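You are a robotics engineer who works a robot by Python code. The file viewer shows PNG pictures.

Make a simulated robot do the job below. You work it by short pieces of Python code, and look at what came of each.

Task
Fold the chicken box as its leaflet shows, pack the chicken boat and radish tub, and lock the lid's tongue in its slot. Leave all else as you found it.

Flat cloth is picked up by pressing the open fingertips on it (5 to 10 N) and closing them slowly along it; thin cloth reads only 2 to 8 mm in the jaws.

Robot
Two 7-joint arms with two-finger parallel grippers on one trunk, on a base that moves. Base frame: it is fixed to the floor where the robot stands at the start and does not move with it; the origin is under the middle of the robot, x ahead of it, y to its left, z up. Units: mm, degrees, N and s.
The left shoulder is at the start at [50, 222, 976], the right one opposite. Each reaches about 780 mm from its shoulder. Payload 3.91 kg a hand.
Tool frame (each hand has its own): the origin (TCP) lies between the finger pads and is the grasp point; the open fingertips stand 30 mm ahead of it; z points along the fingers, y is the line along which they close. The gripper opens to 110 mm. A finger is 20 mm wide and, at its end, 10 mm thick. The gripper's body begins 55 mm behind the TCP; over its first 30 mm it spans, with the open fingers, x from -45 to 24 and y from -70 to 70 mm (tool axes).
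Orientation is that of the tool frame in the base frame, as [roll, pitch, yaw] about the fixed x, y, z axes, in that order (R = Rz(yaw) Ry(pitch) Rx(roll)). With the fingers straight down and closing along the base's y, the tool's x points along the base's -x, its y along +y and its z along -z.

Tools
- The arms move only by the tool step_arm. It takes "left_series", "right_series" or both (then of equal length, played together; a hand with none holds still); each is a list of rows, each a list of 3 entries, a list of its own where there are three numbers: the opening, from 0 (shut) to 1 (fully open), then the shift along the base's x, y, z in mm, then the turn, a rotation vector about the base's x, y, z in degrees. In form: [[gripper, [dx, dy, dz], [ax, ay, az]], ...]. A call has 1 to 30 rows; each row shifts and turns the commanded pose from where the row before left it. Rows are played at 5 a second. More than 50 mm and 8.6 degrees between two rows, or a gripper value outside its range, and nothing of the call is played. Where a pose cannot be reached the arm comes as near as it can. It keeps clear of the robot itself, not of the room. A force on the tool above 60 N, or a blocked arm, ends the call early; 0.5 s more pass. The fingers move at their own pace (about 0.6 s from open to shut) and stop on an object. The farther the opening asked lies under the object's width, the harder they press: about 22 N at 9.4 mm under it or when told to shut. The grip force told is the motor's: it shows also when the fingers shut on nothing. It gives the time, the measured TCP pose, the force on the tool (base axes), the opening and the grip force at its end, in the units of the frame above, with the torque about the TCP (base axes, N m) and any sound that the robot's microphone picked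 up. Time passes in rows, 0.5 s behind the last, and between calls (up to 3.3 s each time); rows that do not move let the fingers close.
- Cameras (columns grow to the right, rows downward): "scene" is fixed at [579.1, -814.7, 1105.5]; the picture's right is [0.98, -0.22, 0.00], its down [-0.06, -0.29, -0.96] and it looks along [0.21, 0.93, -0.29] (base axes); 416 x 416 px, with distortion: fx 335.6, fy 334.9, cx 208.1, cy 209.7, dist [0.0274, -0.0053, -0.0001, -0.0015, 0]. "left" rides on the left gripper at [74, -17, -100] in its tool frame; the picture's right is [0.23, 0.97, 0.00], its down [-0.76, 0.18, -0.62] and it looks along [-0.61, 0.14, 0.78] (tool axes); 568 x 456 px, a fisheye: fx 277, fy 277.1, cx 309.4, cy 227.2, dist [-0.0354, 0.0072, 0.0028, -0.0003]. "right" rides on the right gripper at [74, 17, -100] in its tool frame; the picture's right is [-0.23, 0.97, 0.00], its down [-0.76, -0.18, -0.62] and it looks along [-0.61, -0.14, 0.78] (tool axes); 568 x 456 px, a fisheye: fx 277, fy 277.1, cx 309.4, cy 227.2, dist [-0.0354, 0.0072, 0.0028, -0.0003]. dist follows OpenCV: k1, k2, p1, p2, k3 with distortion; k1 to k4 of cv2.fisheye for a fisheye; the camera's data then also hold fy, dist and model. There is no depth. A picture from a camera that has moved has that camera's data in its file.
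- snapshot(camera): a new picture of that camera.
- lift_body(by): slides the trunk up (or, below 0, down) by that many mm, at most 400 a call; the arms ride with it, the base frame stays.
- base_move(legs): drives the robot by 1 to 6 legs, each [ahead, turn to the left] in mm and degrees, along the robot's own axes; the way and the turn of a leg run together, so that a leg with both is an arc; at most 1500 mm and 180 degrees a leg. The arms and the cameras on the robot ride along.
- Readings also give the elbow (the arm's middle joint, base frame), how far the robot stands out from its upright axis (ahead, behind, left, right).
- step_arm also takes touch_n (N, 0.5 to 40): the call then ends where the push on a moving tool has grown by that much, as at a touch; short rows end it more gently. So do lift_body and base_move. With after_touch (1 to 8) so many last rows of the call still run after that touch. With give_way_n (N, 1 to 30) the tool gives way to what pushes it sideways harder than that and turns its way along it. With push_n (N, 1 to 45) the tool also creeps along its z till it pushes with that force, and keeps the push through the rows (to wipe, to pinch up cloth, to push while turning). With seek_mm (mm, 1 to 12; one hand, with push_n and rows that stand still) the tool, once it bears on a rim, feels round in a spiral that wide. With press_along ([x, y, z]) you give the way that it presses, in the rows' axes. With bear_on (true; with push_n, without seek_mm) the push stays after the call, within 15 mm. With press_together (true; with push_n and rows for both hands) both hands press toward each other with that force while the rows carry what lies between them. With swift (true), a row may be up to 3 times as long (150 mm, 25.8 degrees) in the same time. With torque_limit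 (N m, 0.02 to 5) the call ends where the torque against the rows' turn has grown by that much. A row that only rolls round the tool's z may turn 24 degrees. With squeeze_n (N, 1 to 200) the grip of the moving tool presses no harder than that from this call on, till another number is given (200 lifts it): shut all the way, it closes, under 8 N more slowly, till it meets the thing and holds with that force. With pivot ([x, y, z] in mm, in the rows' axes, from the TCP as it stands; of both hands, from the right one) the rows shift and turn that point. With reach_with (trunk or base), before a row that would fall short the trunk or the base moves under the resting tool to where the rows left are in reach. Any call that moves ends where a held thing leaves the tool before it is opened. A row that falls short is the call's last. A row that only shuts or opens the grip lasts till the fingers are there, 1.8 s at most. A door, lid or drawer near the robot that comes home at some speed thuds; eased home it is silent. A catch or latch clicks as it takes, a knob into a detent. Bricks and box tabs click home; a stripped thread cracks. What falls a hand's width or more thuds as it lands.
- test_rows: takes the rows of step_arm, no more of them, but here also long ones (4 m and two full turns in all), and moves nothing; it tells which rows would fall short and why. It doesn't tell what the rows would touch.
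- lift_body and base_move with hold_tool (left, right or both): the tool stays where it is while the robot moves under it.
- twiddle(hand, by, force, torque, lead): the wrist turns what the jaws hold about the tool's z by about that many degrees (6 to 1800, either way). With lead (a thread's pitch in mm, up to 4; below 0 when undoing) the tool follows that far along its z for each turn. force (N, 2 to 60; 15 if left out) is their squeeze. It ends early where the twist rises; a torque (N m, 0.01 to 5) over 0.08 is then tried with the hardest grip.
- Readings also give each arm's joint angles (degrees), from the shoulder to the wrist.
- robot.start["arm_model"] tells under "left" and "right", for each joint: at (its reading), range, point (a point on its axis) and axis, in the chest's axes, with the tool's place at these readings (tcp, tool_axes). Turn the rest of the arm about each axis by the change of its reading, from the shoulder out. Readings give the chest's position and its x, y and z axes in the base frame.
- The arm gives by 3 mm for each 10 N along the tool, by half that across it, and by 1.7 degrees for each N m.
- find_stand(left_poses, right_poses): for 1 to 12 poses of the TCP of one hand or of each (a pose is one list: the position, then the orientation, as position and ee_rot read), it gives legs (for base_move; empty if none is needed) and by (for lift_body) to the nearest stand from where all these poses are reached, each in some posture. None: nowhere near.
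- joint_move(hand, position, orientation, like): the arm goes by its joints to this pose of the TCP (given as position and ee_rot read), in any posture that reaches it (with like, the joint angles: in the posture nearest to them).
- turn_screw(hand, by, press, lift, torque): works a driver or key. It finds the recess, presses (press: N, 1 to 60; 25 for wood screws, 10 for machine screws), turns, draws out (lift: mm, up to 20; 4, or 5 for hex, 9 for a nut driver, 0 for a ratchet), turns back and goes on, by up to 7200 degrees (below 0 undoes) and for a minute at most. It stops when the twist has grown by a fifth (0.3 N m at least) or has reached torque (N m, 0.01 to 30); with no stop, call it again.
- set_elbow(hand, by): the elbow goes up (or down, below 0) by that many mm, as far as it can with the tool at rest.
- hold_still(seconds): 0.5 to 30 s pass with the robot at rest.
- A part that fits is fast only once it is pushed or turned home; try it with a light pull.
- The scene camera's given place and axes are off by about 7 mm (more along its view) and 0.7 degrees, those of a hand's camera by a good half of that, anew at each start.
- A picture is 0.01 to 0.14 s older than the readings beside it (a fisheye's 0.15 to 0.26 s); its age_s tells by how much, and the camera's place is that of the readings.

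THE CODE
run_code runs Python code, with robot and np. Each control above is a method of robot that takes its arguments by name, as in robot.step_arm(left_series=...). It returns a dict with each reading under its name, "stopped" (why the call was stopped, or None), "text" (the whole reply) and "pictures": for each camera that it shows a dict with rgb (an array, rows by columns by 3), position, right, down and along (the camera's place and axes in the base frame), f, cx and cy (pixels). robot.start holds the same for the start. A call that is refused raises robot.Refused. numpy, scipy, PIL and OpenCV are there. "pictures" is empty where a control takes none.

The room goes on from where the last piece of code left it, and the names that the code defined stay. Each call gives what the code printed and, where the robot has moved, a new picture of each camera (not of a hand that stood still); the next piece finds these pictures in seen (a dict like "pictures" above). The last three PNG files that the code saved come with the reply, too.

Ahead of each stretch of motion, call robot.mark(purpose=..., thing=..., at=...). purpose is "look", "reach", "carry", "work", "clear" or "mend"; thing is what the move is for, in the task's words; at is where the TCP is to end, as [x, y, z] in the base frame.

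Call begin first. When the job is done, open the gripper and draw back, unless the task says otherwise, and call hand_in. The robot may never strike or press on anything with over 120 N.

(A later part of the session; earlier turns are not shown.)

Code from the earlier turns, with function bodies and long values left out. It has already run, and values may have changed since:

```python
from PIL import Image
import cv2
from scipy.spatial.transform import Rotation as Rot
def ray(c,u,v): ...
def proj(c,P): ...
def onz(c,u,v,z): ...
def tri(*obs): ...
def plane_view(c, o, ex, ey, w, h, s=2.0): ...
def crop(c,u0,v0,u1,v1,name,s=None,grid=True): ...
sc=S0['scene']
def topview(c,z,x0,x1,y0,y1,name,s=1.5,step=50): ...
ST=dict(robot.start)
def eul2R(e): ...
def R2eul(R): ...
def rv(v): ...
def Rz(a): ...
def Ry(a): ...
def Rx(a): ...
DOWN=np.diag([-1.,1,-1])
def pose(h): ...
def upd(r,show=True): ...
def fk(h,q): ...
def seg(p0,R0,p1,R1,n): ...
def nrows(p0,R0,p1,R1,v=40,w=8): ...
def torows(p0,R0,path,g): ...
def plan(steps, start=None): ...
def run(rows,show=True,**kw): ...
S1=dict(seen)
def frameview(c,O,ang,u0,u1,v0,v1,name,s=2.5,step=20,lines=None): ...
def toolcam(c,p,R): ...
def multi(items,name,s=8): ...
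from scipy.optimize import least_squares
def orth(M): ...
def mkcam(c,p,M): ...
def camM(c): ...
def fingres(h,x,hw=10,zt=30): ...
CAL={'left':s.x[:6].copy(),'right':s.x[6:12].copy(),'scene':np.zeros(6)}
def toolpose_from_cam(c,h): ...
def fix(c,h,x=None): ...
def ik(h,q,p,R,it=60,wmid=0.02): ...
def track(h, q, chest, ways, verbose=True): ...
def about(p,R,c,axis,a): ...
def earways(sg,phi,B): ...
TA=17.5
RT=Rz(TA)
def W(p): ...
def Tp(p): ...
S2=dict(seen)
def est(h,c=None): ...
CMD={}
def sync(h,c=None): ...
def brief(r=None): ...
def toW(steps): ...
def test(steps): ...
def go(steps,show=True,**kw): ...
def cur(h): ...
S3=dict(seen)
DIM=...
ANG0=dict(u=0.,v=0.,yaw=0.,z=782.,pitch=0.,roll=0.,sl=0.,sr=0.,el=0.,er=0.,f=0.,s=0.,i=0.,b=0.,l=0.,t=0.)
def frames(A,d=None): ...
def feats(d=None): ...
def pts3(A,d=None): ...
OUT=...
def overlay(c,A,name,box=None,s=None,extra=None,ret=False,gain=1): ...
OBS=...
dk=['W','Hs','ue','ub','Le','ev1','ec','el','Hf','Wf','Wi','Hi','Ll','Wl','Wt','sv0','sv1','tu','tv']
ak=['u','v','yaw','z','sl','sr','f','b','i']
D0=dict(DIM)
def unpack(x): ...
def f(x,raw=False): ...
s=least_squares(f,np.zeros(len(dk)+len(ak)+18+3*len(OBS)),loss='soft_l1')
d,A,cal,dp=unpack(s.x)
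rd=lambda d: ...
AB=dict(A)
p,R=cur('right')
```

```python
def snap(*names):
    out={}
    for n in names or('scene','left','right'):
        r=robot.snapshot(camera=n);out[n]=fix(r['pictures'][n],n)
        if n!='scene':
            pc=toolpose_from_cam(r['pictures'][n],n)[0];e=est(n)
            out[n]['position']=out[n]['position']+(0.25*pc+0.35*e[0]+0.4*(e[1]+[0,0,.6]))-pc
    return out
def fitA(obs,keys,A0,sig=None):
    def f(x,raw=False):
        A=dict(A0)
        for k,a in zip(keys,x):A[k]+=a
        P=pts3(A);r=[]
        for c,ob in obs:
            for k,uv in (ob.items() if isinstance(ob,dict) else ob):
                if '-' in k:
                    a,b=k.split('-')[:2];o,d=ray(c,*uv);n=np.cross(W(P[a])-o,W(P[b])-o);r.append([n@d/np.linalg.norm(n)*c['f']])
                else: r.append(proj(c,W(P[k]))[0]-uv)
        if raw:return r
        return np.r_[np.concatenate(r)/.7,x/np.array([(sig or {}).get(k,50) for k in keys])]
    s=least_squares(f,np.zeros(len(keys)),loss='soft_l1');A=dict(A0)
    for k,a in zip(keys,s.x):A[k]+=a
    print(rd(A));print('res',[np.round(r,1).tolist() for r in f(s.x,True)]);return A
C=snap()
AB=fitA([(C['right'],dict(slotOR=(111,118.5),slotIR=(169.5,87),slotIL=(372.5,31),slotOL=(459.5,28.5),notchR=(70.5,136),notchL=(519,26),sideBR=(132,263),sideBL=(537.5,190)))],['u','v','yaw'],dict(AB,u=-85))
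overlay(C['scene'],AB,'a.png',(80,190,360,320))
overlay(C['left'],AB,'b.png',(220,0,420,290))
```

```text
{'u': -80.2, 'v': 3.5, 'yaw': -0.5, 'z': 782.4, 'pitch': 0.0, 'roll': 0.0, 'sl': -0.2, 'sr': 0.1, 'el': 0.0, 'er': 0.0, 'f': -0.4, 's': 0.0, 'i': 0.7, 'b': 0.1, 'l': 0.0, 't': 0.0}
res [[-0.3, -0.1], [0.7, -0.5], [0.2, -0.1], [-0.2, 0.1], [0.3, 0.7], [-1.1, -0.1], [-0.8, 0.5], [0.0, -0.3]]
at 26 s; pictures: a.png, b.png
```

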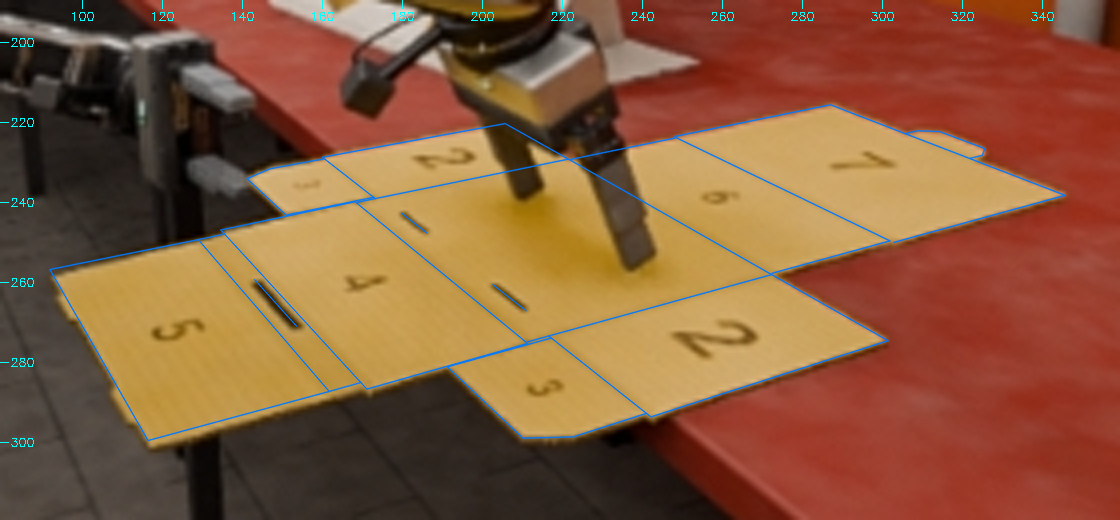

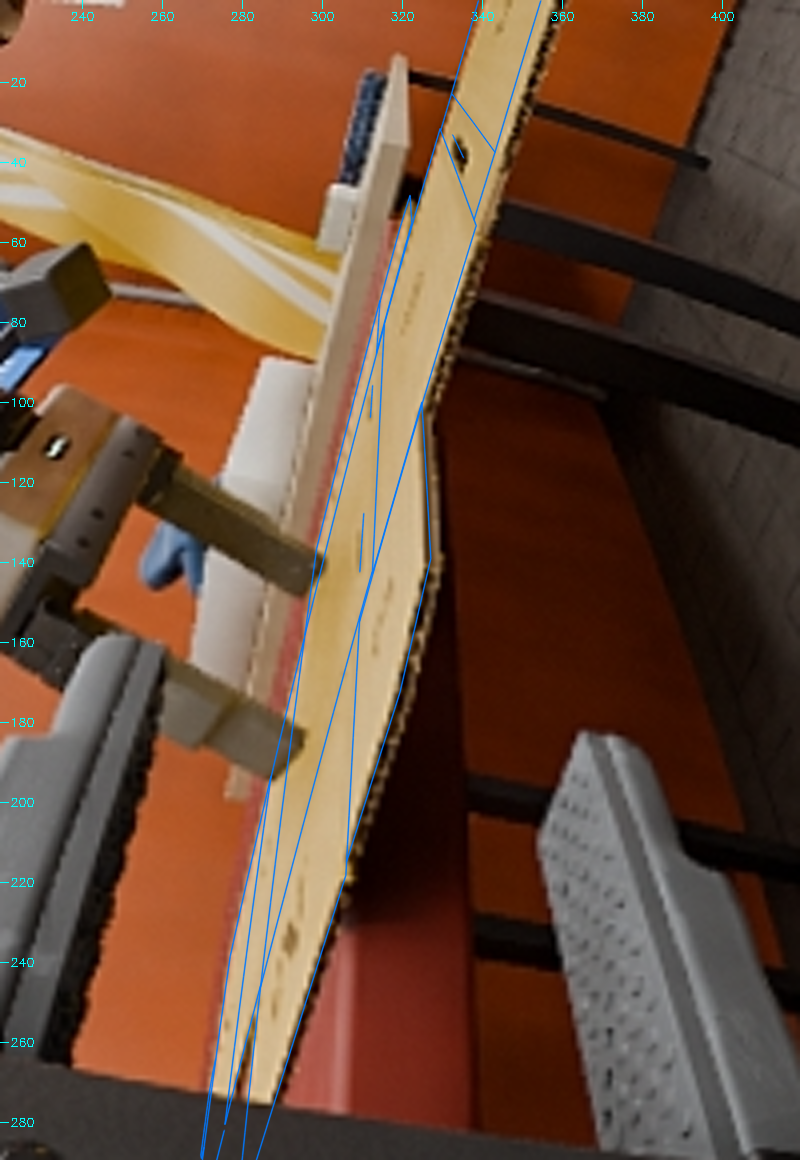

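```python
from scipy.spatial import cKDTree
def boxpts(x0,x1,y0,y1,z0,z1,st=5):
    g=[np.linspace(a,b,max(2,int(round((b-a)/st))+1)) for a,b in((x0,x1),(y0,y1),(z0,z1))]
    P=np.stack(np.meshgrid(*g,indexing='ij'),-1);m=np.ones(P.shape[:3],bool);m[1:-1,1:-1,1:-1]=False;return P[m]
def cylpts(r,z0,z1):
    return np.array([[r*np.cos(a),r*np.sin(a),z] for a in np.linspace(0,2*np.pi,30) for z in np.arange(z0,z1+1,8)])
def handparts(h,w):
    cy=-19 if h=='left' else 19;a=w/2
    f=np.vstack([boxpts(-10,10,a,a+9.5,2,30,3),boxpts(-10,10,a,a+14,-42,2,4),boxpts(-12,12,a,a+17,-55,-42)])
    return {'f+':f,'f-':f*[1,-1,1],'body':np.vstack([boxpts(-24,24,-57,57,-108,-55),boxpts(-47,-24,-25,25,-108,-65)]),'cam':np.vstack([boxpts(66,102,cy-18,cy+18,-128,-90),boxpts(30,80,cy-10,cy+10,-140,-110)]),'wrist':np.vstack([cylpts(38,-150,-108),cylpts(52,-230,-150)])}
PAN={'base':['baseFL','baseFR','baseBR','baseBL'],'f':['f0L','fTL','fTR','f0R'],'s':['s0L','s1L','s1R','s0R'],'i':['s1L','iEL','iER','s1R'],'b':['b0L','bTL','bTR','b0R'],'l':['l0L','lidL','lidR','l0R'],'t':['t0L','t2L','t2R','t0R']}
for n in'LR': PAN['s'+n.lower()]=[a+n for a in('side0','sideF','sideB','baseB')];PAN['e'+n.lower()]=[a+n for a in('ear0','earA','earB','earD')]
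def quad(Q,st=2.5):
    Q=np.array(Q,float);a=np.linspace(0,1,int(np.linalg.norm(Q[1]-Q[0])/st)+2)[:,None,None];b=np.linspace(0,1,int(np.linalg.norm(Q[3]-Q[0])/st)+2)[None,:,None]
    return ((Q[0]*(1-a)+Q[1]*a)*(1-b)+(Q[3]*(1-a)+Q[2]*a)*b).reshape(-1,3)
def paneltrees(A):
    P=pts3(A);return {k:cKDTree(quad([P[a] for a in v])) for k,v in PAN.items()}
ZT=780.5;UE=-58
def clear(hands,A=None,lim=15,tag='',extra=None):
    out=[];cl={}
    tr=paneltrees(A) if A else {};tr.update(extra or {})
    for h,(p,R,w) in hands.items():
        cl[h]=[]
        for k,P in handparts(h,w).items():
            Q=P@R.T+p;cl[h].append(Q)
            du=UE-Q[:,0];dz=np.maximum(Q[:,2]-ZT,ZT-28-Q[:,2]);d=np.where((du<0)&(dz<0),np.maximum(du,dz),np.hypot(np.maximum(du,0),np.maximum(dz,0))).min()
            if d<lim:out.append('%s.%s-table %.0f'%(h[0],k,d))
            for n,t in tr.items():
                d=t.query(Q,distance_upper_bound=lim)[0].min()
                if d<lim:out.append('%s.%s-%s %.0f'%(h[0],k,n,d))
    if len(cl)==2: out.append('hands %.0f'%cKDTree(np.vstack(cl['left'])).query(np.vstack(cl['right']))[0].min())
    print(tag,'; '.join(out))
def inbox(A,p,R=None,panel='base'):
    Rb,t=frames(A)[panel];return Rb@np.array(p,float)+t,(None if R is None else Rb@R)
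def slerp(R0,R1,t): return rv(Rot.from_matrix(R1@R0.T).as_rotvec(degrees=True)*t)@R0
DIM['hz']=-0.9
AB.update(sl=0,sr=0,f=0,i=0,b=0)
EG={}
for h,sg in(('left',1),('right',-1)):
    R=Rz(sg*10)@Rx(-sg*90)@DOWN;EG[h]=(np.array([-18,sg*148,-0.9])-30*R[:,2],R)
def eargrip(h,A): return inbox(A,*EG[h],'e'+h[0])
for a in(dict(),dict(sl=60,sr=60),dict(sl=60,sr=120),dict(sl=90,sr=90),dict(sl=90,sr=90,er=60),dict(sl=90,sr=90,er=90),dict(sl=90,sr=90,er=115),dict(sl=80,sr=90,er=90)):
    A=dict(AB,**a);clear({h:(*eargrip(h,A),2) for h in EG},None,tag=str(a))
pr,Rr_=eargrip('right',AB);pl,Rl_=eargrip('left',AB);p,R=cur('right')
steps=[dict(right=([-10,-25,850],slerp(R,Rr_,.1),.3)),dict(right=([-112,-215,850],slerp(R,Rr_,.8)),left=(pl-55*Rl_[:,2],Rl_,.3)),dict(right=(pr-62*Rr_[:,2]+[-3,0,0],Rr_),v=25),dict(right=(pr,Rr_),left=(pl,Rl_),v=16)]
q=cur('right')
for s_ in steps:
    for pp,RR in seg(*q,np.array(s_['right'][0]),s_['right'][1],3): clear({'right':(pp,RR,33)},AB,tag=str(pp))
    q=(pp,RR)
test(steps)
```

```text
{} l.body-table 8; r.body-table 12; hands 293
{'sl': 60, 'sr': 60} hands 235
{'sl': 60, 'sr': 120} hands 76
{'sl': 90, 'sr': 90} hands 99
{'sl': 90, 'sr': 90, 'er': 60} hands 2
{'sl': 90, 'sr': 90, 'er': 90} hands 26
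{'sl': 90, 'sr': 90, 'er': 115} hands 62
{'sl': 80, 'sr': 90, 'er': 90} hands 36
[  1.   -7.9 825.9] r.f+-table 15; r.f+-base 13; r.f--table 13; r.f--base 11
[ -4.5 -16.4 838. ] 
[-10. -25. 850.] 
[-44.  -88.3 850. ] 
[ -78.  -151.7  850. ] 
[-112. -215.  850.] 
[-114.4 -221.6  827.2] 
[-116.7 -228.2  804.3] 
[-119.1 -234.9  781.5] 
[-114.3 -214.5  781.5] 
[-109.6 -194.2  781.5] 
[-104.8 -173.9  781.5] r.body-table 12
17 every row is in reach
at 26 s; pictures: scene
```

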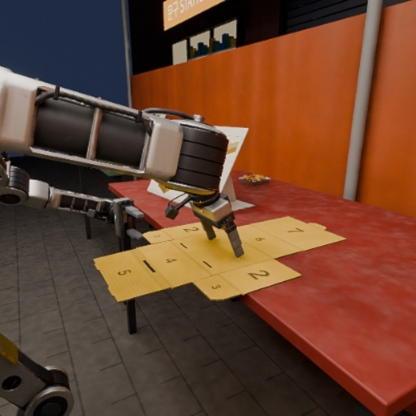

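```python
def blend(h,k=.6):
    e=est(h);m=.5*e[0]+.5*(e[1]+[0,0,.6]);CMD[h]=(CMD[h][0]+k*(m-CMD[h][0]),slerp(CMD[h][1],pose(h)[1],k))
steps[0]['right']=steps[0]['right'][:2];steps[1]['right']=tuple(steps[1]['right'])+(.3,)
robot.mark(purpose='reach',thing='side walls of the chicken box',at=list(W(pr)))
r=go(steps)
blend('right',1);blend('left')
C=snap()
def fingers(h,w=None):
    p,R=cur(h);w=ST[h+'_grip_width'] if w is None else w
    return [[p+R@[x,s*w/2,z] for x,z in((9.5,-40),(9.5,30),(-9.5,30),(-9.5,-40))] for s in(1,-1)]
overlay(C['left'],AB,'a.png',(150,0,480,300),extra=fingers('left'))
overlay(C['right'],AB,'b.png',(150,0,480,300),extra=fingers('right'))
```

```text
l T [-101.5  181.1  781.9] fk [-101.   180.6  781.1] cmd [-102.   181.2  781.5] dR [-0.1 -0.  -0.2] F [ 0.5  0.5 -0.1] M [-0.03, 0.01, 0.03] w 33.1 0.0 q [16, 32, -23, 63, 131, -78, -19]
r T [-105.7 -173.2  778.6] fk [-105.4 -173.9  778.3] cmd [-104.8 -173.9  781.5] dR [-0.1  0.3  0.5] F [ 0.1  0.3 -0.2] M [-0.01, 0.0, 0.03] w 33.1 0.0 q [16, 37, -32, 66, 140, -72, -22]
 t 29.9 stopped: None []
at 30 s; pictures: scene, right, left, a.png, b.png
```

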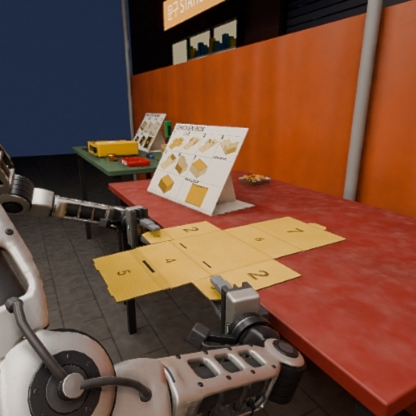

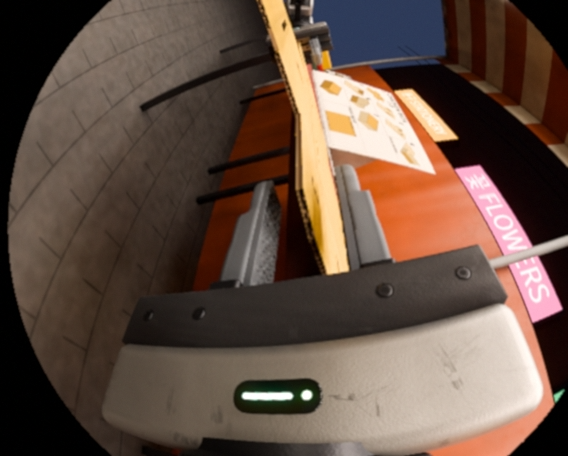

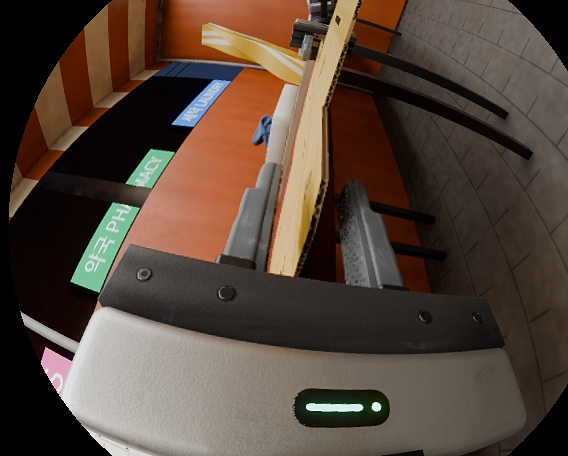

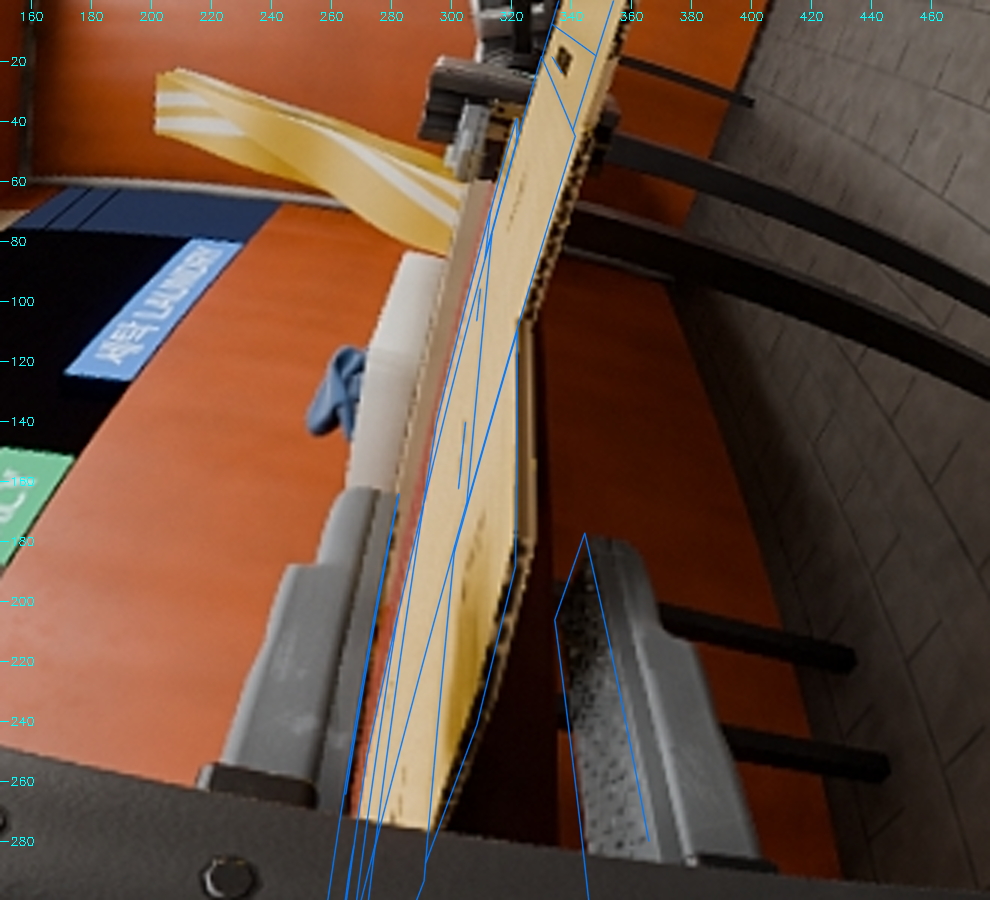

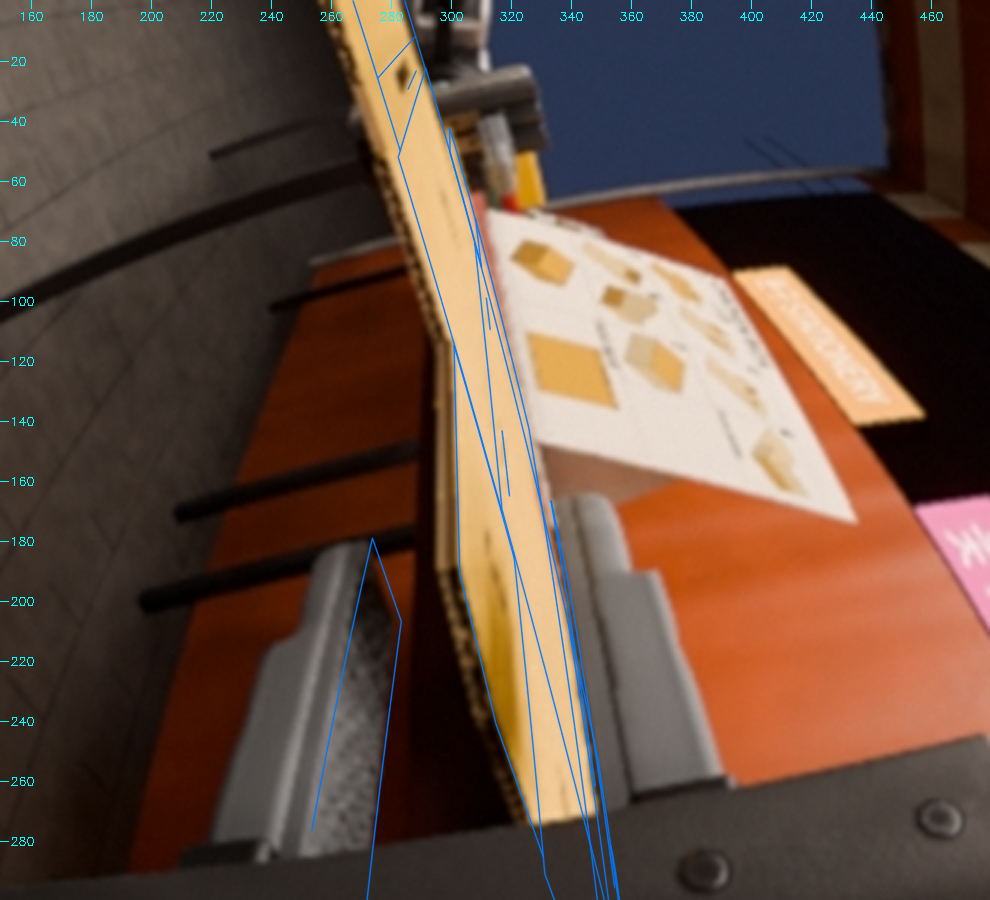

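```python
AB['z']=782.2
robot.mark(purpose='work',thing='side walls of the chicken box',at=list(W(eargrip('right',dict(AB,sr=90))[0])))
r=go([dict(right=(*eargrip('right',AB),.3),left=(*eargrip('left',AB),.3)),dict(right=(None,None,0),left=(None,None,0),n=3)],squeeze_n=12)
def foldsteps(A0,A1,grips,n=None,dmax=6):
    n=n or max(1,int(np.ceil(max(abs(A1[k]-A0[k]) for k in A0)/dmax)));out=[]
    for i in range(1,n+1):
        A={k:A0[k]+(A1[k]-A0[k])*i/n for k in A0}
        out.append(dict({h:g(h,A) for h,g in grips.items()},w=8.5))
    return out
both={'left':eargrip,'right':eargrip}
A1=dict(AB,sl=55,sr=55,z=783)
r=go(foldsteps(AB,A1,both)+[dict(left=(),right=(),n=2)])
```

```text
l T [-101.1  181.1  781.1] fk [-101.6  180.9  781.2] cmd [-102.   181.2  781.3] dR [-0.1 -0.4 -0.4] F [-1.  -0.2  2.4] M [0.02, -0.1, 0.02] w 2.5 11.3 q [16, 32, -23, 63, 131, -78, -19]
r T [-103.9 -173.5  781.1] fk [-105.4 -174.1  781.8] cmd [-104.8 -173.9  781.3] dR [ 0.1 -0.2 -0.1] F [0.3 0.1 0.2] M [0.02, -0.01, -0.01] w 2.7 11.3 q [16, 37, -31, 67, 140, -71, -22]
 t 32.2 stopped: None []
l T [-101.   150.9  840. ] fk [-101.7  152.   839.1] cmd [-102.2  151.   840.1] dR [-0.2  0.2  0.1] F [0.4 0.6 0.8] M [-0.12, -0.09, 0.07] w 2.5 11.4 q [36, 49, -46, 106, 79, -66, 42]
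r T [-103.3 -143.6  840.1] fk [-105.5 -143.8  839. ] cmd [-104.6 -143.7  840.1] dR [ 0.1 -0.3  0. ] F [-0.1 -0.6  0.7] M [0.12, -0.24, -0.21] w 2.7 11.9 q [43, 54, -57, 109, 80, -58, 46]
 t 34.7 stopped: None []
at 35 s; pictures: scene, right, left
```

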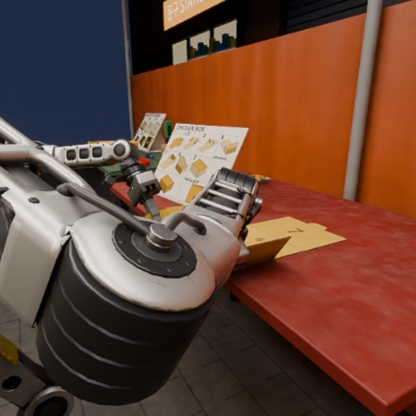

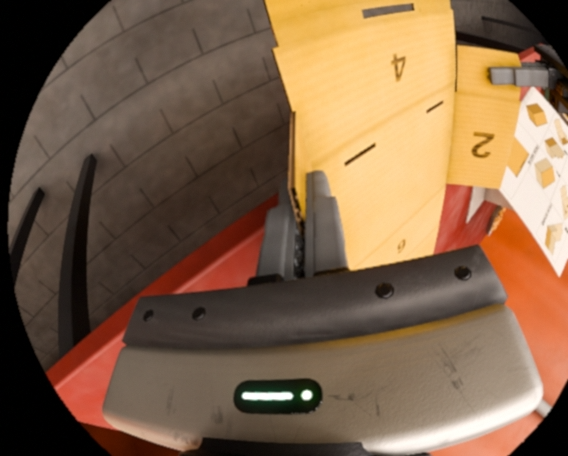

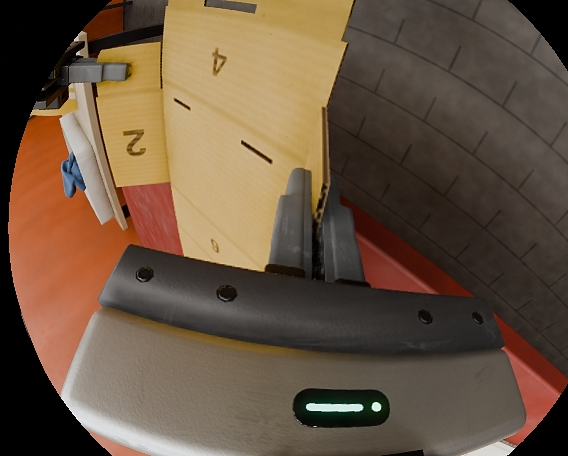

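```python
def hingeM(h,A,panel,c,ax):
    Rb,t=frames(A)[panel];c=Rb@np.array(c,float)+t;ax=Rb@np.array(ax,float)
    return round(float(ax@(RT.T@ST[h+'_torque']+np.cross((cur(h)[0]-c)/1000,RT.T@ST[h+'_force']))),3)
def sideM(A): return hingeM('left',A,'base',[0,DIM['W'],0],[-1,0,0]),hingeM('right',A,'base',[0,-DIM['W'],0],[1,0,0])
A2=dict(A1,sl=65,sr=112)
r=go(foldsteps(A1,A2,both));print(sideM(A2))
A3=dict(A1,sl=78,sr=95)
r=go(foldsteps(A2,A3,both));print(sideM(A3))
```

```text
l T [-101.6  141.1  845.2] fk [-101.4  141.8  845.9] cmd [-102.3  140.3  846.3] dR [-0.5  0.1  0. ] F [-1.3 -0.6  1. ] M [-0.18, -0.13, -0.01] w 2.5 11.6 q [42, 46, -51, 109, 69, -75, 50]
r T [-104.4  -76.6  849.4] fk [-104.   -75.5  848.1] cmd [-104.1  -76.6  847.7] dR [ 0.  -0.  -0.2] F [-0.8  1.1  2.5] M [0.11, -0.13, -0.04] w 2.7 11.7 q [73, 16, -89, 95, 59, -107, 76]
 t 37.1 stopped: None []
(0.107, 0.103)
l T [-101.4  124.   851. ] fk [-101.9  126.1  851.1] cmd [-102.4  125.1  851.3] dR [-0.4 -0.2  0.1] F [-0.8  0.6  1.5] M [-0.17, -0.06, 0.0] w 2.5 11.0 q [49, 39, -58, 110, 60, -88, 59]
r T [-105.3  -97.2  852.4] fk [-104.9  -96.8  852.9] cmd [-104.2  -96.9  852.6] dR [ 0.2 -0.1 -0.1] F [-0.9 -0.   1.7] M [0.06, -0.01, -0.02] w 2.7 11.3 q [72, 30, -85, 106, 62, -92, 75]
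 t 38.0 stopped: None []
(0.182, 0.074)
at 38 s; pictures: scene, right, left
```

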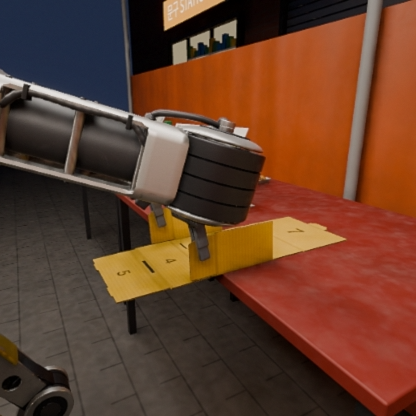

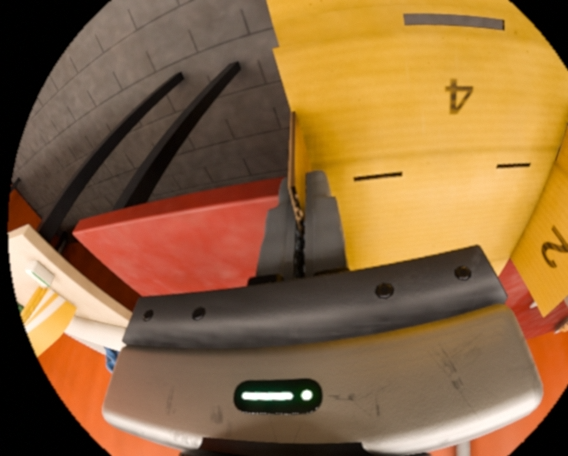

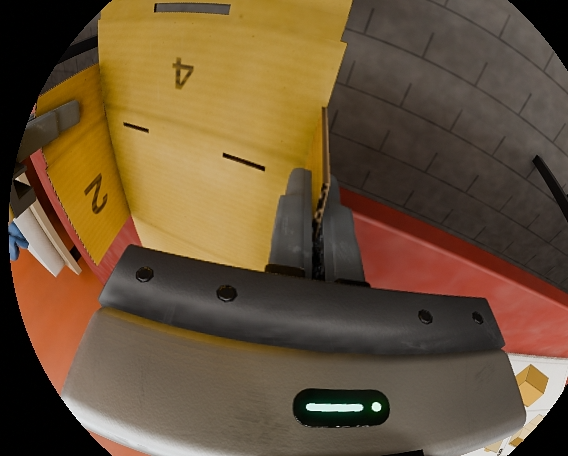

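```python
r=robot.snapshot(camera='scene');print(r.keys(),r['text'])
for i in range(3):
    r=upd(robot.hold_still(seconds=0.5),False);print(r['clock'],r['right_force'],r['right_torque'],sideM(A3))
print(r['text'])
```

```text
dict_keys(['stopped', 'text', 'taken', 'pictures']) taken
38.5 [-0.5, -0.4, 0.1] [0.07, 0.0, 0.01] (0.071, 0.084)
39.0 [-0.4, -1.0, 1.0] [0.05, 0.02, -0.04] (0.154, 0.118)
39.5 [-1.6, -1.5, 0.9] [0.08, 0.01, -0.03] (0.137, 0.152)
clock: 39.5
left_position: [636.5, -17.9, 851.0]
left_ee_rot: [-167.3, 9.9, -160.8]
left_force: [0.3, -0.2, 0.9]
left_mean force: [0.03, -0.19, 1.22]
left_torque: [-0.15, -0.09, 0.01]
left_grip_width: 2.5
left_gripper_force: 11.3
left_joint angles: [49.2, 38.7, -57.5, 109.5, 59.8, -87.3, 58.6]
left_elbow: [364.7, 181.2, 977.9]
right_position: [699.4, -230.1, 852.4]
right_ee_rot: [-175.0, 10.1, -162.2]
right_force: [-1.6, -1.5, 0.9]
right_mean force: [-0.98, -0.47, 1.33]
right_torque: [0.08, 0.01, -0.03]
right_grip_width: 2.7
right_gripper_force: 10.9
right_joint angles: [71.5, 30.4, -84.7, 105.4, 62.5, -92.3, 74.6]
right_elbow: [656.2, -513.1, 1046.9]
trunk travel left (down, up): [-369.0, 114.0]
robot x, y, heading: [260.3, -267.6, 18.0]
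stands out: [471.0, 293.0, 465.0, 414.0]
chest position: [256.7, -267.0, 1126.7]
chest axes: [[0.952, 0.3061, 0.0002], [-0.3061, 0.952, 0.0001], [-0.0002, -0.0001, 1.0]]
at 40 s; pictures: scene
```

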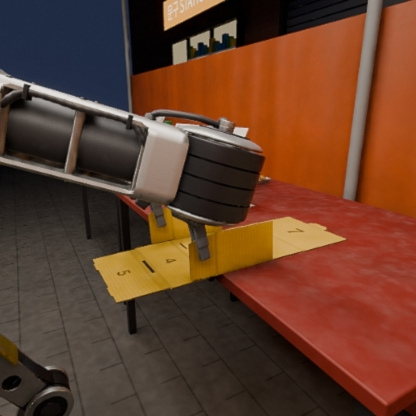

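```python
A4=dict(A1,sl=100,sr=70)
r=go(foldsteps(A3,A4,both));print(sideM(A4))
r=go([dict(right=(None,None,.4),n=2)])
C=snap()
for a in(125,135,145,155):
    test(foldsteps(A4,dict(A4,sl=a),{'left':eargrip}))
    for b in (70,55,40):
        A=dict(A4,sl=a,sr=b);clear({h:(*eargrip(h,A),2) for h in EG},A,lim=10,tag=str((a,b)))
overlay(C['right'],A4,'a.png',(150,0,568,320))
overlay(C['left'],A4,'b.png',(0,0,420,320))
```

```text
l T [-103.1   98.7  851.9] fk [-102.5   98.5  851.5] cmd [-102.7   98.1  851.8] dR [ 0.1 -0.4  0. ] F [1.4 0.2 2.1] M [-0.12, -0.21, -0.02] w 2.5 11.3 q [60, 24, -72, 103, 51, -106, 67]
r T [-105.8 -127.7  847.7] fk [-105.4 -126.3  848.4] cmd [-104.5 -127.3  848.6] dR [ 0.3 -0.3  0.2] F [ 0.9 -0.6  2.7] M [0.05, -0.02, 0.02] w 2.7 11.7 q [62, 49, -76, 111, 72, -67, 62]
 t 41.2 stopped: None []
(0.157, 0.02)
l T [-103.1   98.8  852. ] fk [-102.1   98.6  851.5] cmd [-102.7   98.1  851.8] dR [ 0.  -0.2 -0.2] F [0.7 0.3 2.1] M [-0.1, -0.15, -0.06] w 2.5 11.6 q [60, 24, -72, 103, 51, -106, 67]
r T [-103.6 -128.1  847.8] fk [-104.1 -127.   847.3] cmd [-104.5 -127.3  848.6] dR [ 0.  -0.1  0.1] F [-0.2  0.3  0.4] M [0.03, -0.01, 0.0] w 44.5 0.8 q [62, 49, -76, 111, 72, -67, 62]
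 t 41.9 stopped: None []
5 every row is in reach
(125, 70) l.f+-el 2; l.f--el 0; r.f+-er 0; r.f--er 2; hands 23
(125, 55) l.f+-el 2; l.f--el 0; r.f+-er 0; r.f--er 2; hands 66
(125, 40) l.f+-el 2; l.f--el 0; r.f+-er 0; r.f--er 2; hands 99
6 every row is in reach
(135, 70) l.f+-el 2; l.f--el 0; r.f+-er 0; r.f--er 2; hands 1
(135, 55) l.f+-el 2; l.f--el 0; r.f+-er 0; r.f--er 2; hands 16
(135, 40) l.f+-el 2; l.f--el 0; r.f+-er 0; r.f--er 2; hands 53
8 left hand would fall short: row 7, 8 (row 7: the arm would meet the other arm; short by 6.0 mm and 5.0 degrees; the last pose is in reach with the trunk moved by -100.0 mm; with reach_with the robot looks for a place from which the rows are in reach)
(145, 70) l.f+-el 2; l.f--el 0; r.f+-er 0; r.f--er 2; hands 1
(145, 55) l.f+-el 2; l.f--el 0; r.f+-er 0; r.f--er 2; hands 1
(145, 40) l.f+-el 2; l.f--el 0; r.f+-er 0; r.f--er 2; hands 4
10 left hand would fall short: row 7, 8, 9, 10 (row 7: the arm would meet the other arm; short by 5.0 mm and 4.0 degrees; the last pose is in reach with the trunk moved by -200.0 mm; with reach_with the robot looks for a place from which the rows are in reach)
(155, 70) l.f+-el 2; l.f--f 6; l.f--el 0; l.body-base 9; l.body-f 1; l.wrist-er 0; r.f+-er 0; r.f--er 2; hands 1
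(155, 55) l.f+-el 2; l.f--f 6; l.f--el 0; l.body-base 9; l.body-f 1; l.wrist-er 3; r.f+-er 0; r.f--er 2; hands 1
(155, 40) l.f+-el 2; l.f--f 6; l.f--el 0; l.body-base 9; l.body-f 1; r.f+-er 0; r.f--er 2; hands 1
at 42 s; pictures: scene, right, left, a.png, b.png
```

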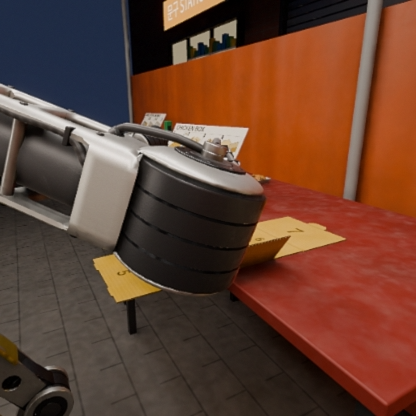

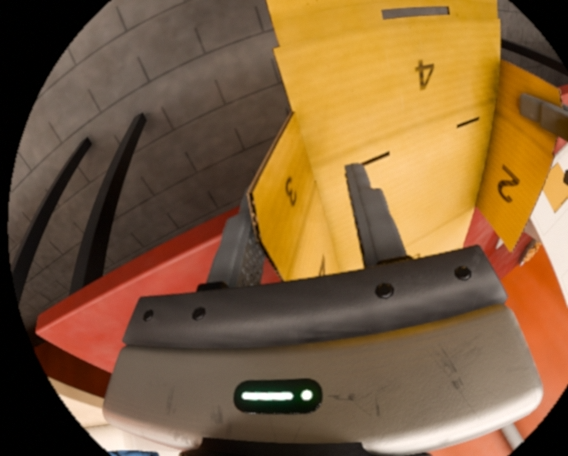

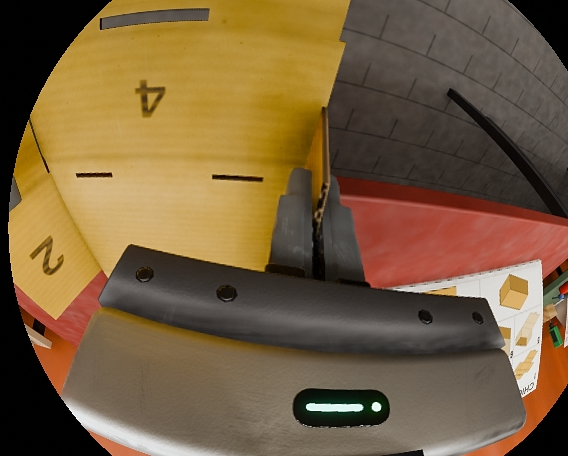

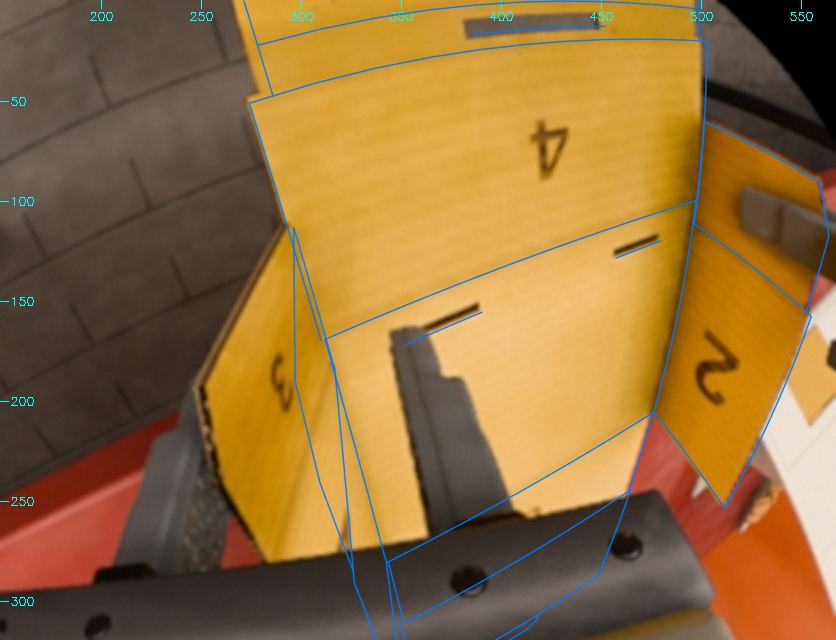

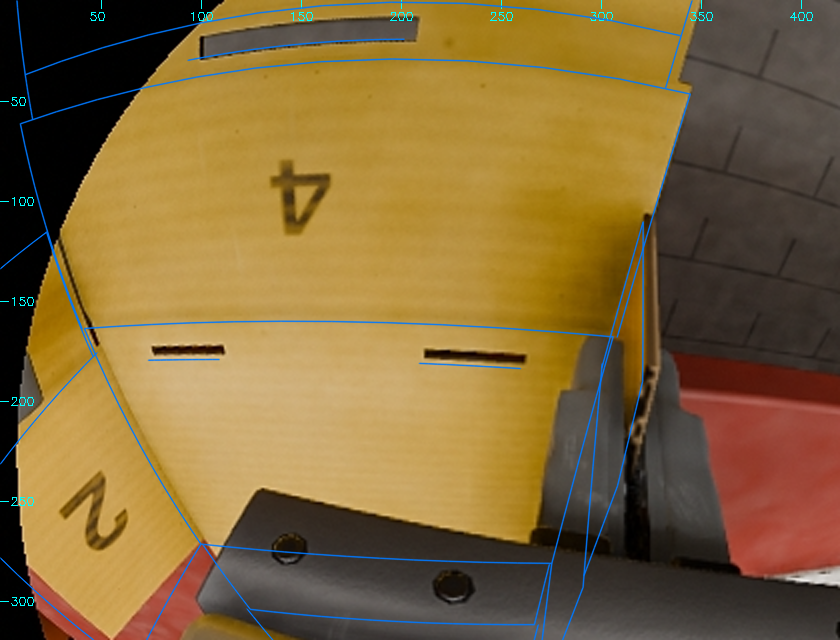

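```python
A=fitA([(C['right'],dict(earBR=(249.5,191.5),earCR=(259.5,239),slotIR=(389,152.5),slotIL=(456.5,125.5),slotOL=(479,118),sideBL=(511.5,252),baseBL=(476,205.5))),(C['left'],dict(sideBR=(55,318.5),slotOR=(75.5,174),slotIR=(112,174.5),slotIL=(212,176.5),slotOL=(263,179)))],['u','v','yaw','z','roll','sl','sr','er'],dict(A4,sr=55),dict(z=1,roll=.5))
p,R=cur('right');P=pts3(A)
print([R.T@(P[k]-p) for k in('earBR','earCR','earDR')])
overlay(C['right'],A,'a.png',(200,100,380,300),extra=fingers('right'))
crop(C['right'],470,180,568,300,'b.png')
```

```text
{'u': -81.4, 'v': 4.7, 'yaw': -0.1, 'z': 780.3, 'pitch': 0.0, 'roll': 0.1, 'sl': 100.6, 'sr': 54.4, 'el': 0.0, 'er': 0.0, 'f': 0.0, 's': 0.0, 'i': 0.0, 'b': 0.0, 'l': 0.0, 't': 0.0}
res [[0.5, -0.4], [-1.1, -0.6], [0.8, -0.3], [-0.1, 0.0], [-0.1, -1.0], [-0.3, -1.2], [0.3, -2.8], [0.4, 0.8], [0.3, 2.2], [-0.6, 1.1], [-0.9, 0.6], [-1.3, 0.7]]
[array([ 22.6, -19.6,  -2.8]), array([  1.5, -22.3,  -9. ]), array([-37.1, -22.1,  -2.1])]
at 42 s; pictures: a.png, b.png
```

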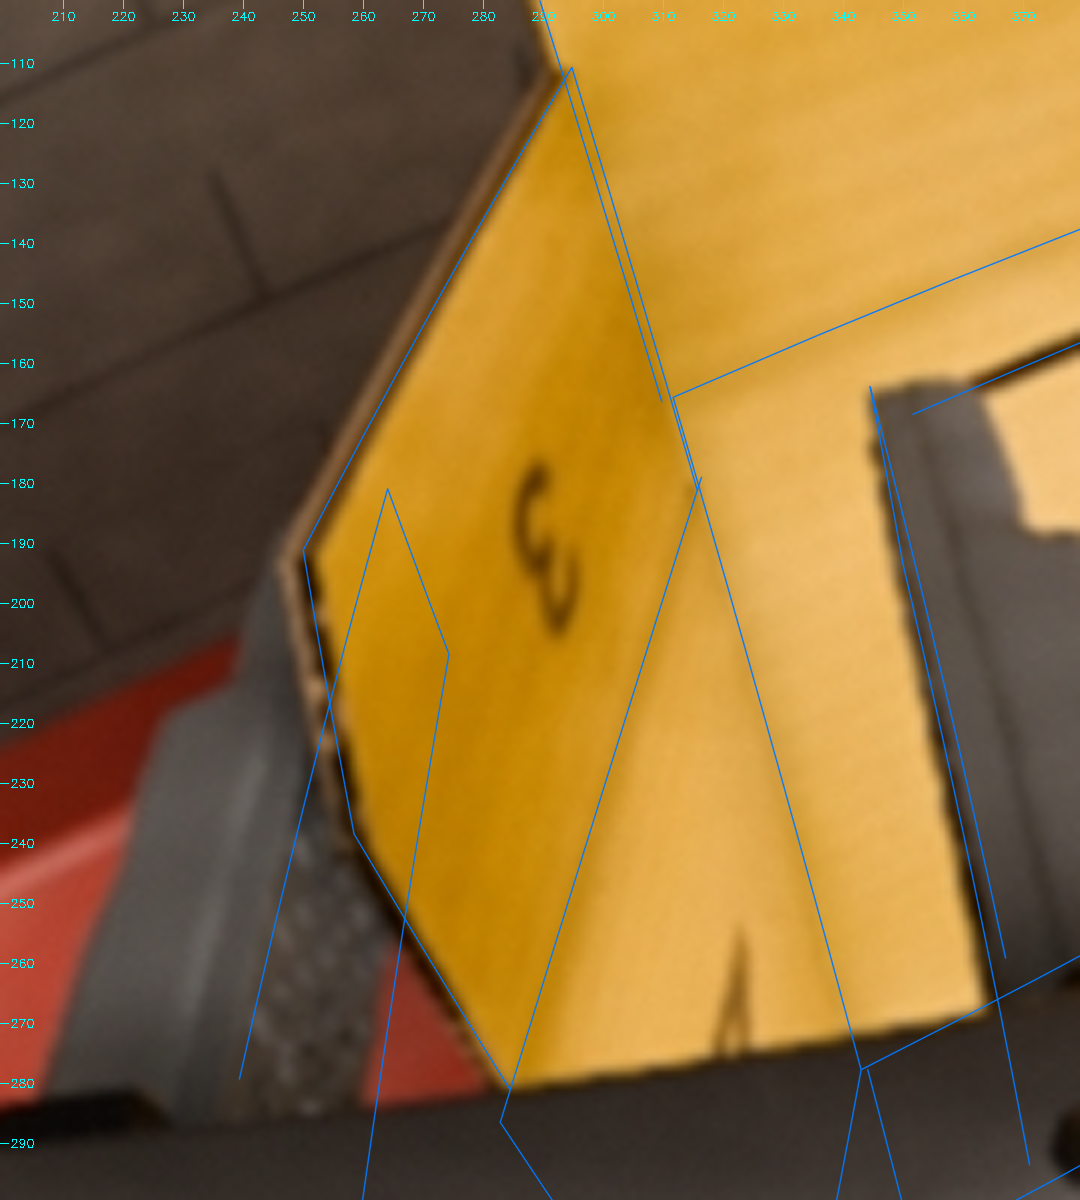

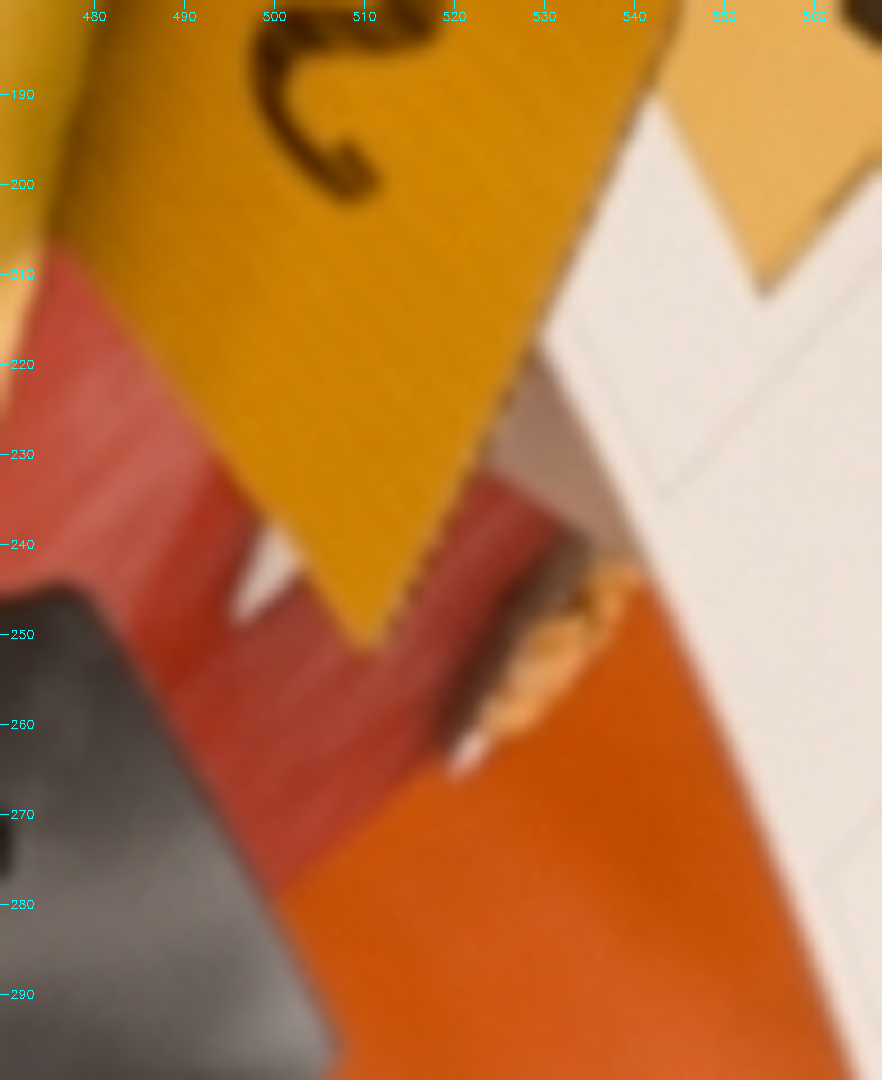

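```python
def meas(n=6,sec=.5):
    acc={k:[] for k in('left_force','right_force','left_torque','right_torque')}
    for i in range(n):
        r=upd(robot.hold_still(seconds=sec),False)
        for h in('left','right'):
            acc[h+'_force'].append(r[h+'_mean force']);acc[h+'_torque'].append(r[h+'_torque'])
    for k in acc:ST[k]=np.mean(acc[k],0)
    return r
for j in range(3):
    r=meas(6,.7);print(r['clock'],sideM(A4),RT.T@ST['left_force'],np.round(RT.T@ST['right_force'],2).tolist())
```

```text
46.1 (0.134, 0.016) [ 0.5 -0.1  2.5] [-0.02, -0.23, -0.29]
50.3 (0.124, 0.016) [ 0.3 -0.   2.6] [0.14, -0.08, -0.06]
54.5 (0.118, -0.0) [0.2 0.1 2.6] [-0.07, 0.06, -0.1]
at 55 s; pictures: scene
```

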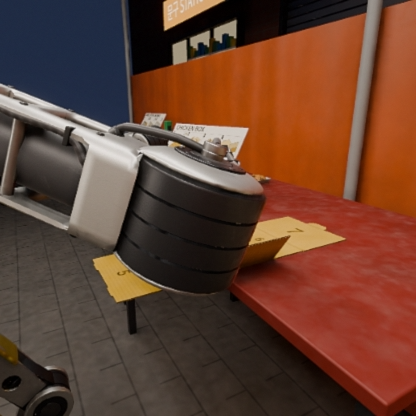

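```python
DIM.update(W=105.4,hz=0,Hs=90.2,ev0=3.8,ev1=86.7)
A5=dict(AB,u=-80.8,v=4,yaw=-.3,sl=100,sr=55,z=782.2)
# keep the left grip as it really is
Rb,t=frames(dict(A5,z=781))['el'];pl,Rl_=cur('left');print(Rb.T@(pl-t),EG['left'][0])
A6=dict(A5,sl=125,sr=30,z=782.5);A7=dict(A6,sl=148,sr=24)
for A in(A6,A7): clear({h:(*eargrip(h,A),2) for h in EG},A,lim=15)
st=[dict(right=(*eargrip('right',A5),.2)),dict(right=(None,None,0),n=3)]
st2=foldsteps(A5,A6,both)+foldsteps(A6,A7,both,dmax=5)
test(st+st2)
```

```text
[-22.3 177.1  -1.1] [-23.2 177.5  -0.9]
 l.f+-el 2; l.f--el 0; r.f+-er 0; r.f--er 2; hands 123
 l.f+-el 2; l.f--f 14; l.f--el 0; r.f+-er 0; r.f--er 2; hands 24
15 every row is in reach
at 55 s; pictures: scene
```

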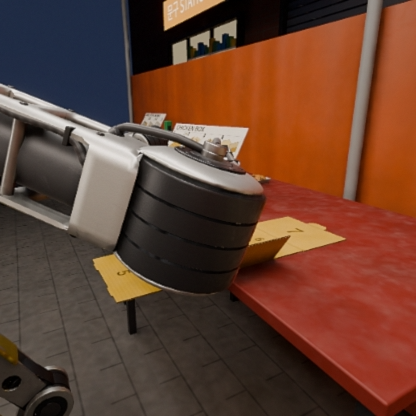

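```python
A7['sr']=22
st2=foldsteps(A5,A6,both)+foldsteps(A6,A7,both,dmax=5)
robot.mark(purpose='work',thing='side walls of the chicken box',at=list(W(eargrip('left',A7)[0])))
r=go(st+st2)
if not r['stopped']:
    meas(3,.5);print(sideM(A7));C7=snap()
    A8=dict(A7,sl=86,sr=60)
    r=go(foldsteps(A7,A6,both,dmax=8)+foldsteps(A6,A8,both,dmax=8)+[dict(left=(None,None,.35),n=2)])
    C=snap()
    overlay(C7['scene'],A7,'a.png',(80,130,360,330))
    overlay(C['left'],A8,'b.png',(0,0,420,320))
    overlay(C['right'],A8,'c.png',(250,0,568,280))
```

```text
l T [-103.7   51.3  822.7] fk [-102.9   51.2  824. ] cmd [-103.8   48.8  821.5] dR [-0.2 -0.9 -0.3] F [-4.7  9.3 10.1] M [-0.4, -0.25, -0.2] w 7.6 11.4 q [81, -15, -123, 62, 73, -113, 74]
r T [-104.8 -172.3  807.8] fk [-103.4 -172.   809.2] cmd [-104.9 -168.5  808.7] dR [-0.5 -0.4 -0.7] F [ 0.9 -5.7  0.2] M [-0.23, -0.0, -0.31] w 2.9 11.1 q [29, 56, -53, 90, 135, -47, -8]
 t 59.6 stopped: None []
(1.321, -0.087)
l T [-103.5  115.8  853.6] fk [-102.3  115.6  855. ] cmd [-103.4  115.5  854.4] dR [-0.2 -0.  -0.2] F [0.  0.  0.6] M [0.01, -0.01, 0.01] w 38.9 0.1 q [86, 38, -102, 108, 74, -71, 74]
r T [-105.3 -138.3  844.6] fk [-104.7 -138.   845.1] cmd [-104.8 -138.1  844.5] dR [0.3 0.1 0.2] F [ 0.3 -0.1 -0.8] M [0.01, 0.08, 0.04] w 2.4 11.8 q [59, 55, -76, 110, 81, -55, 53]
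 t 63.4 stopped: None []
at 63 s; pictures: scene, right, left, a.png, b.png, c.png
```

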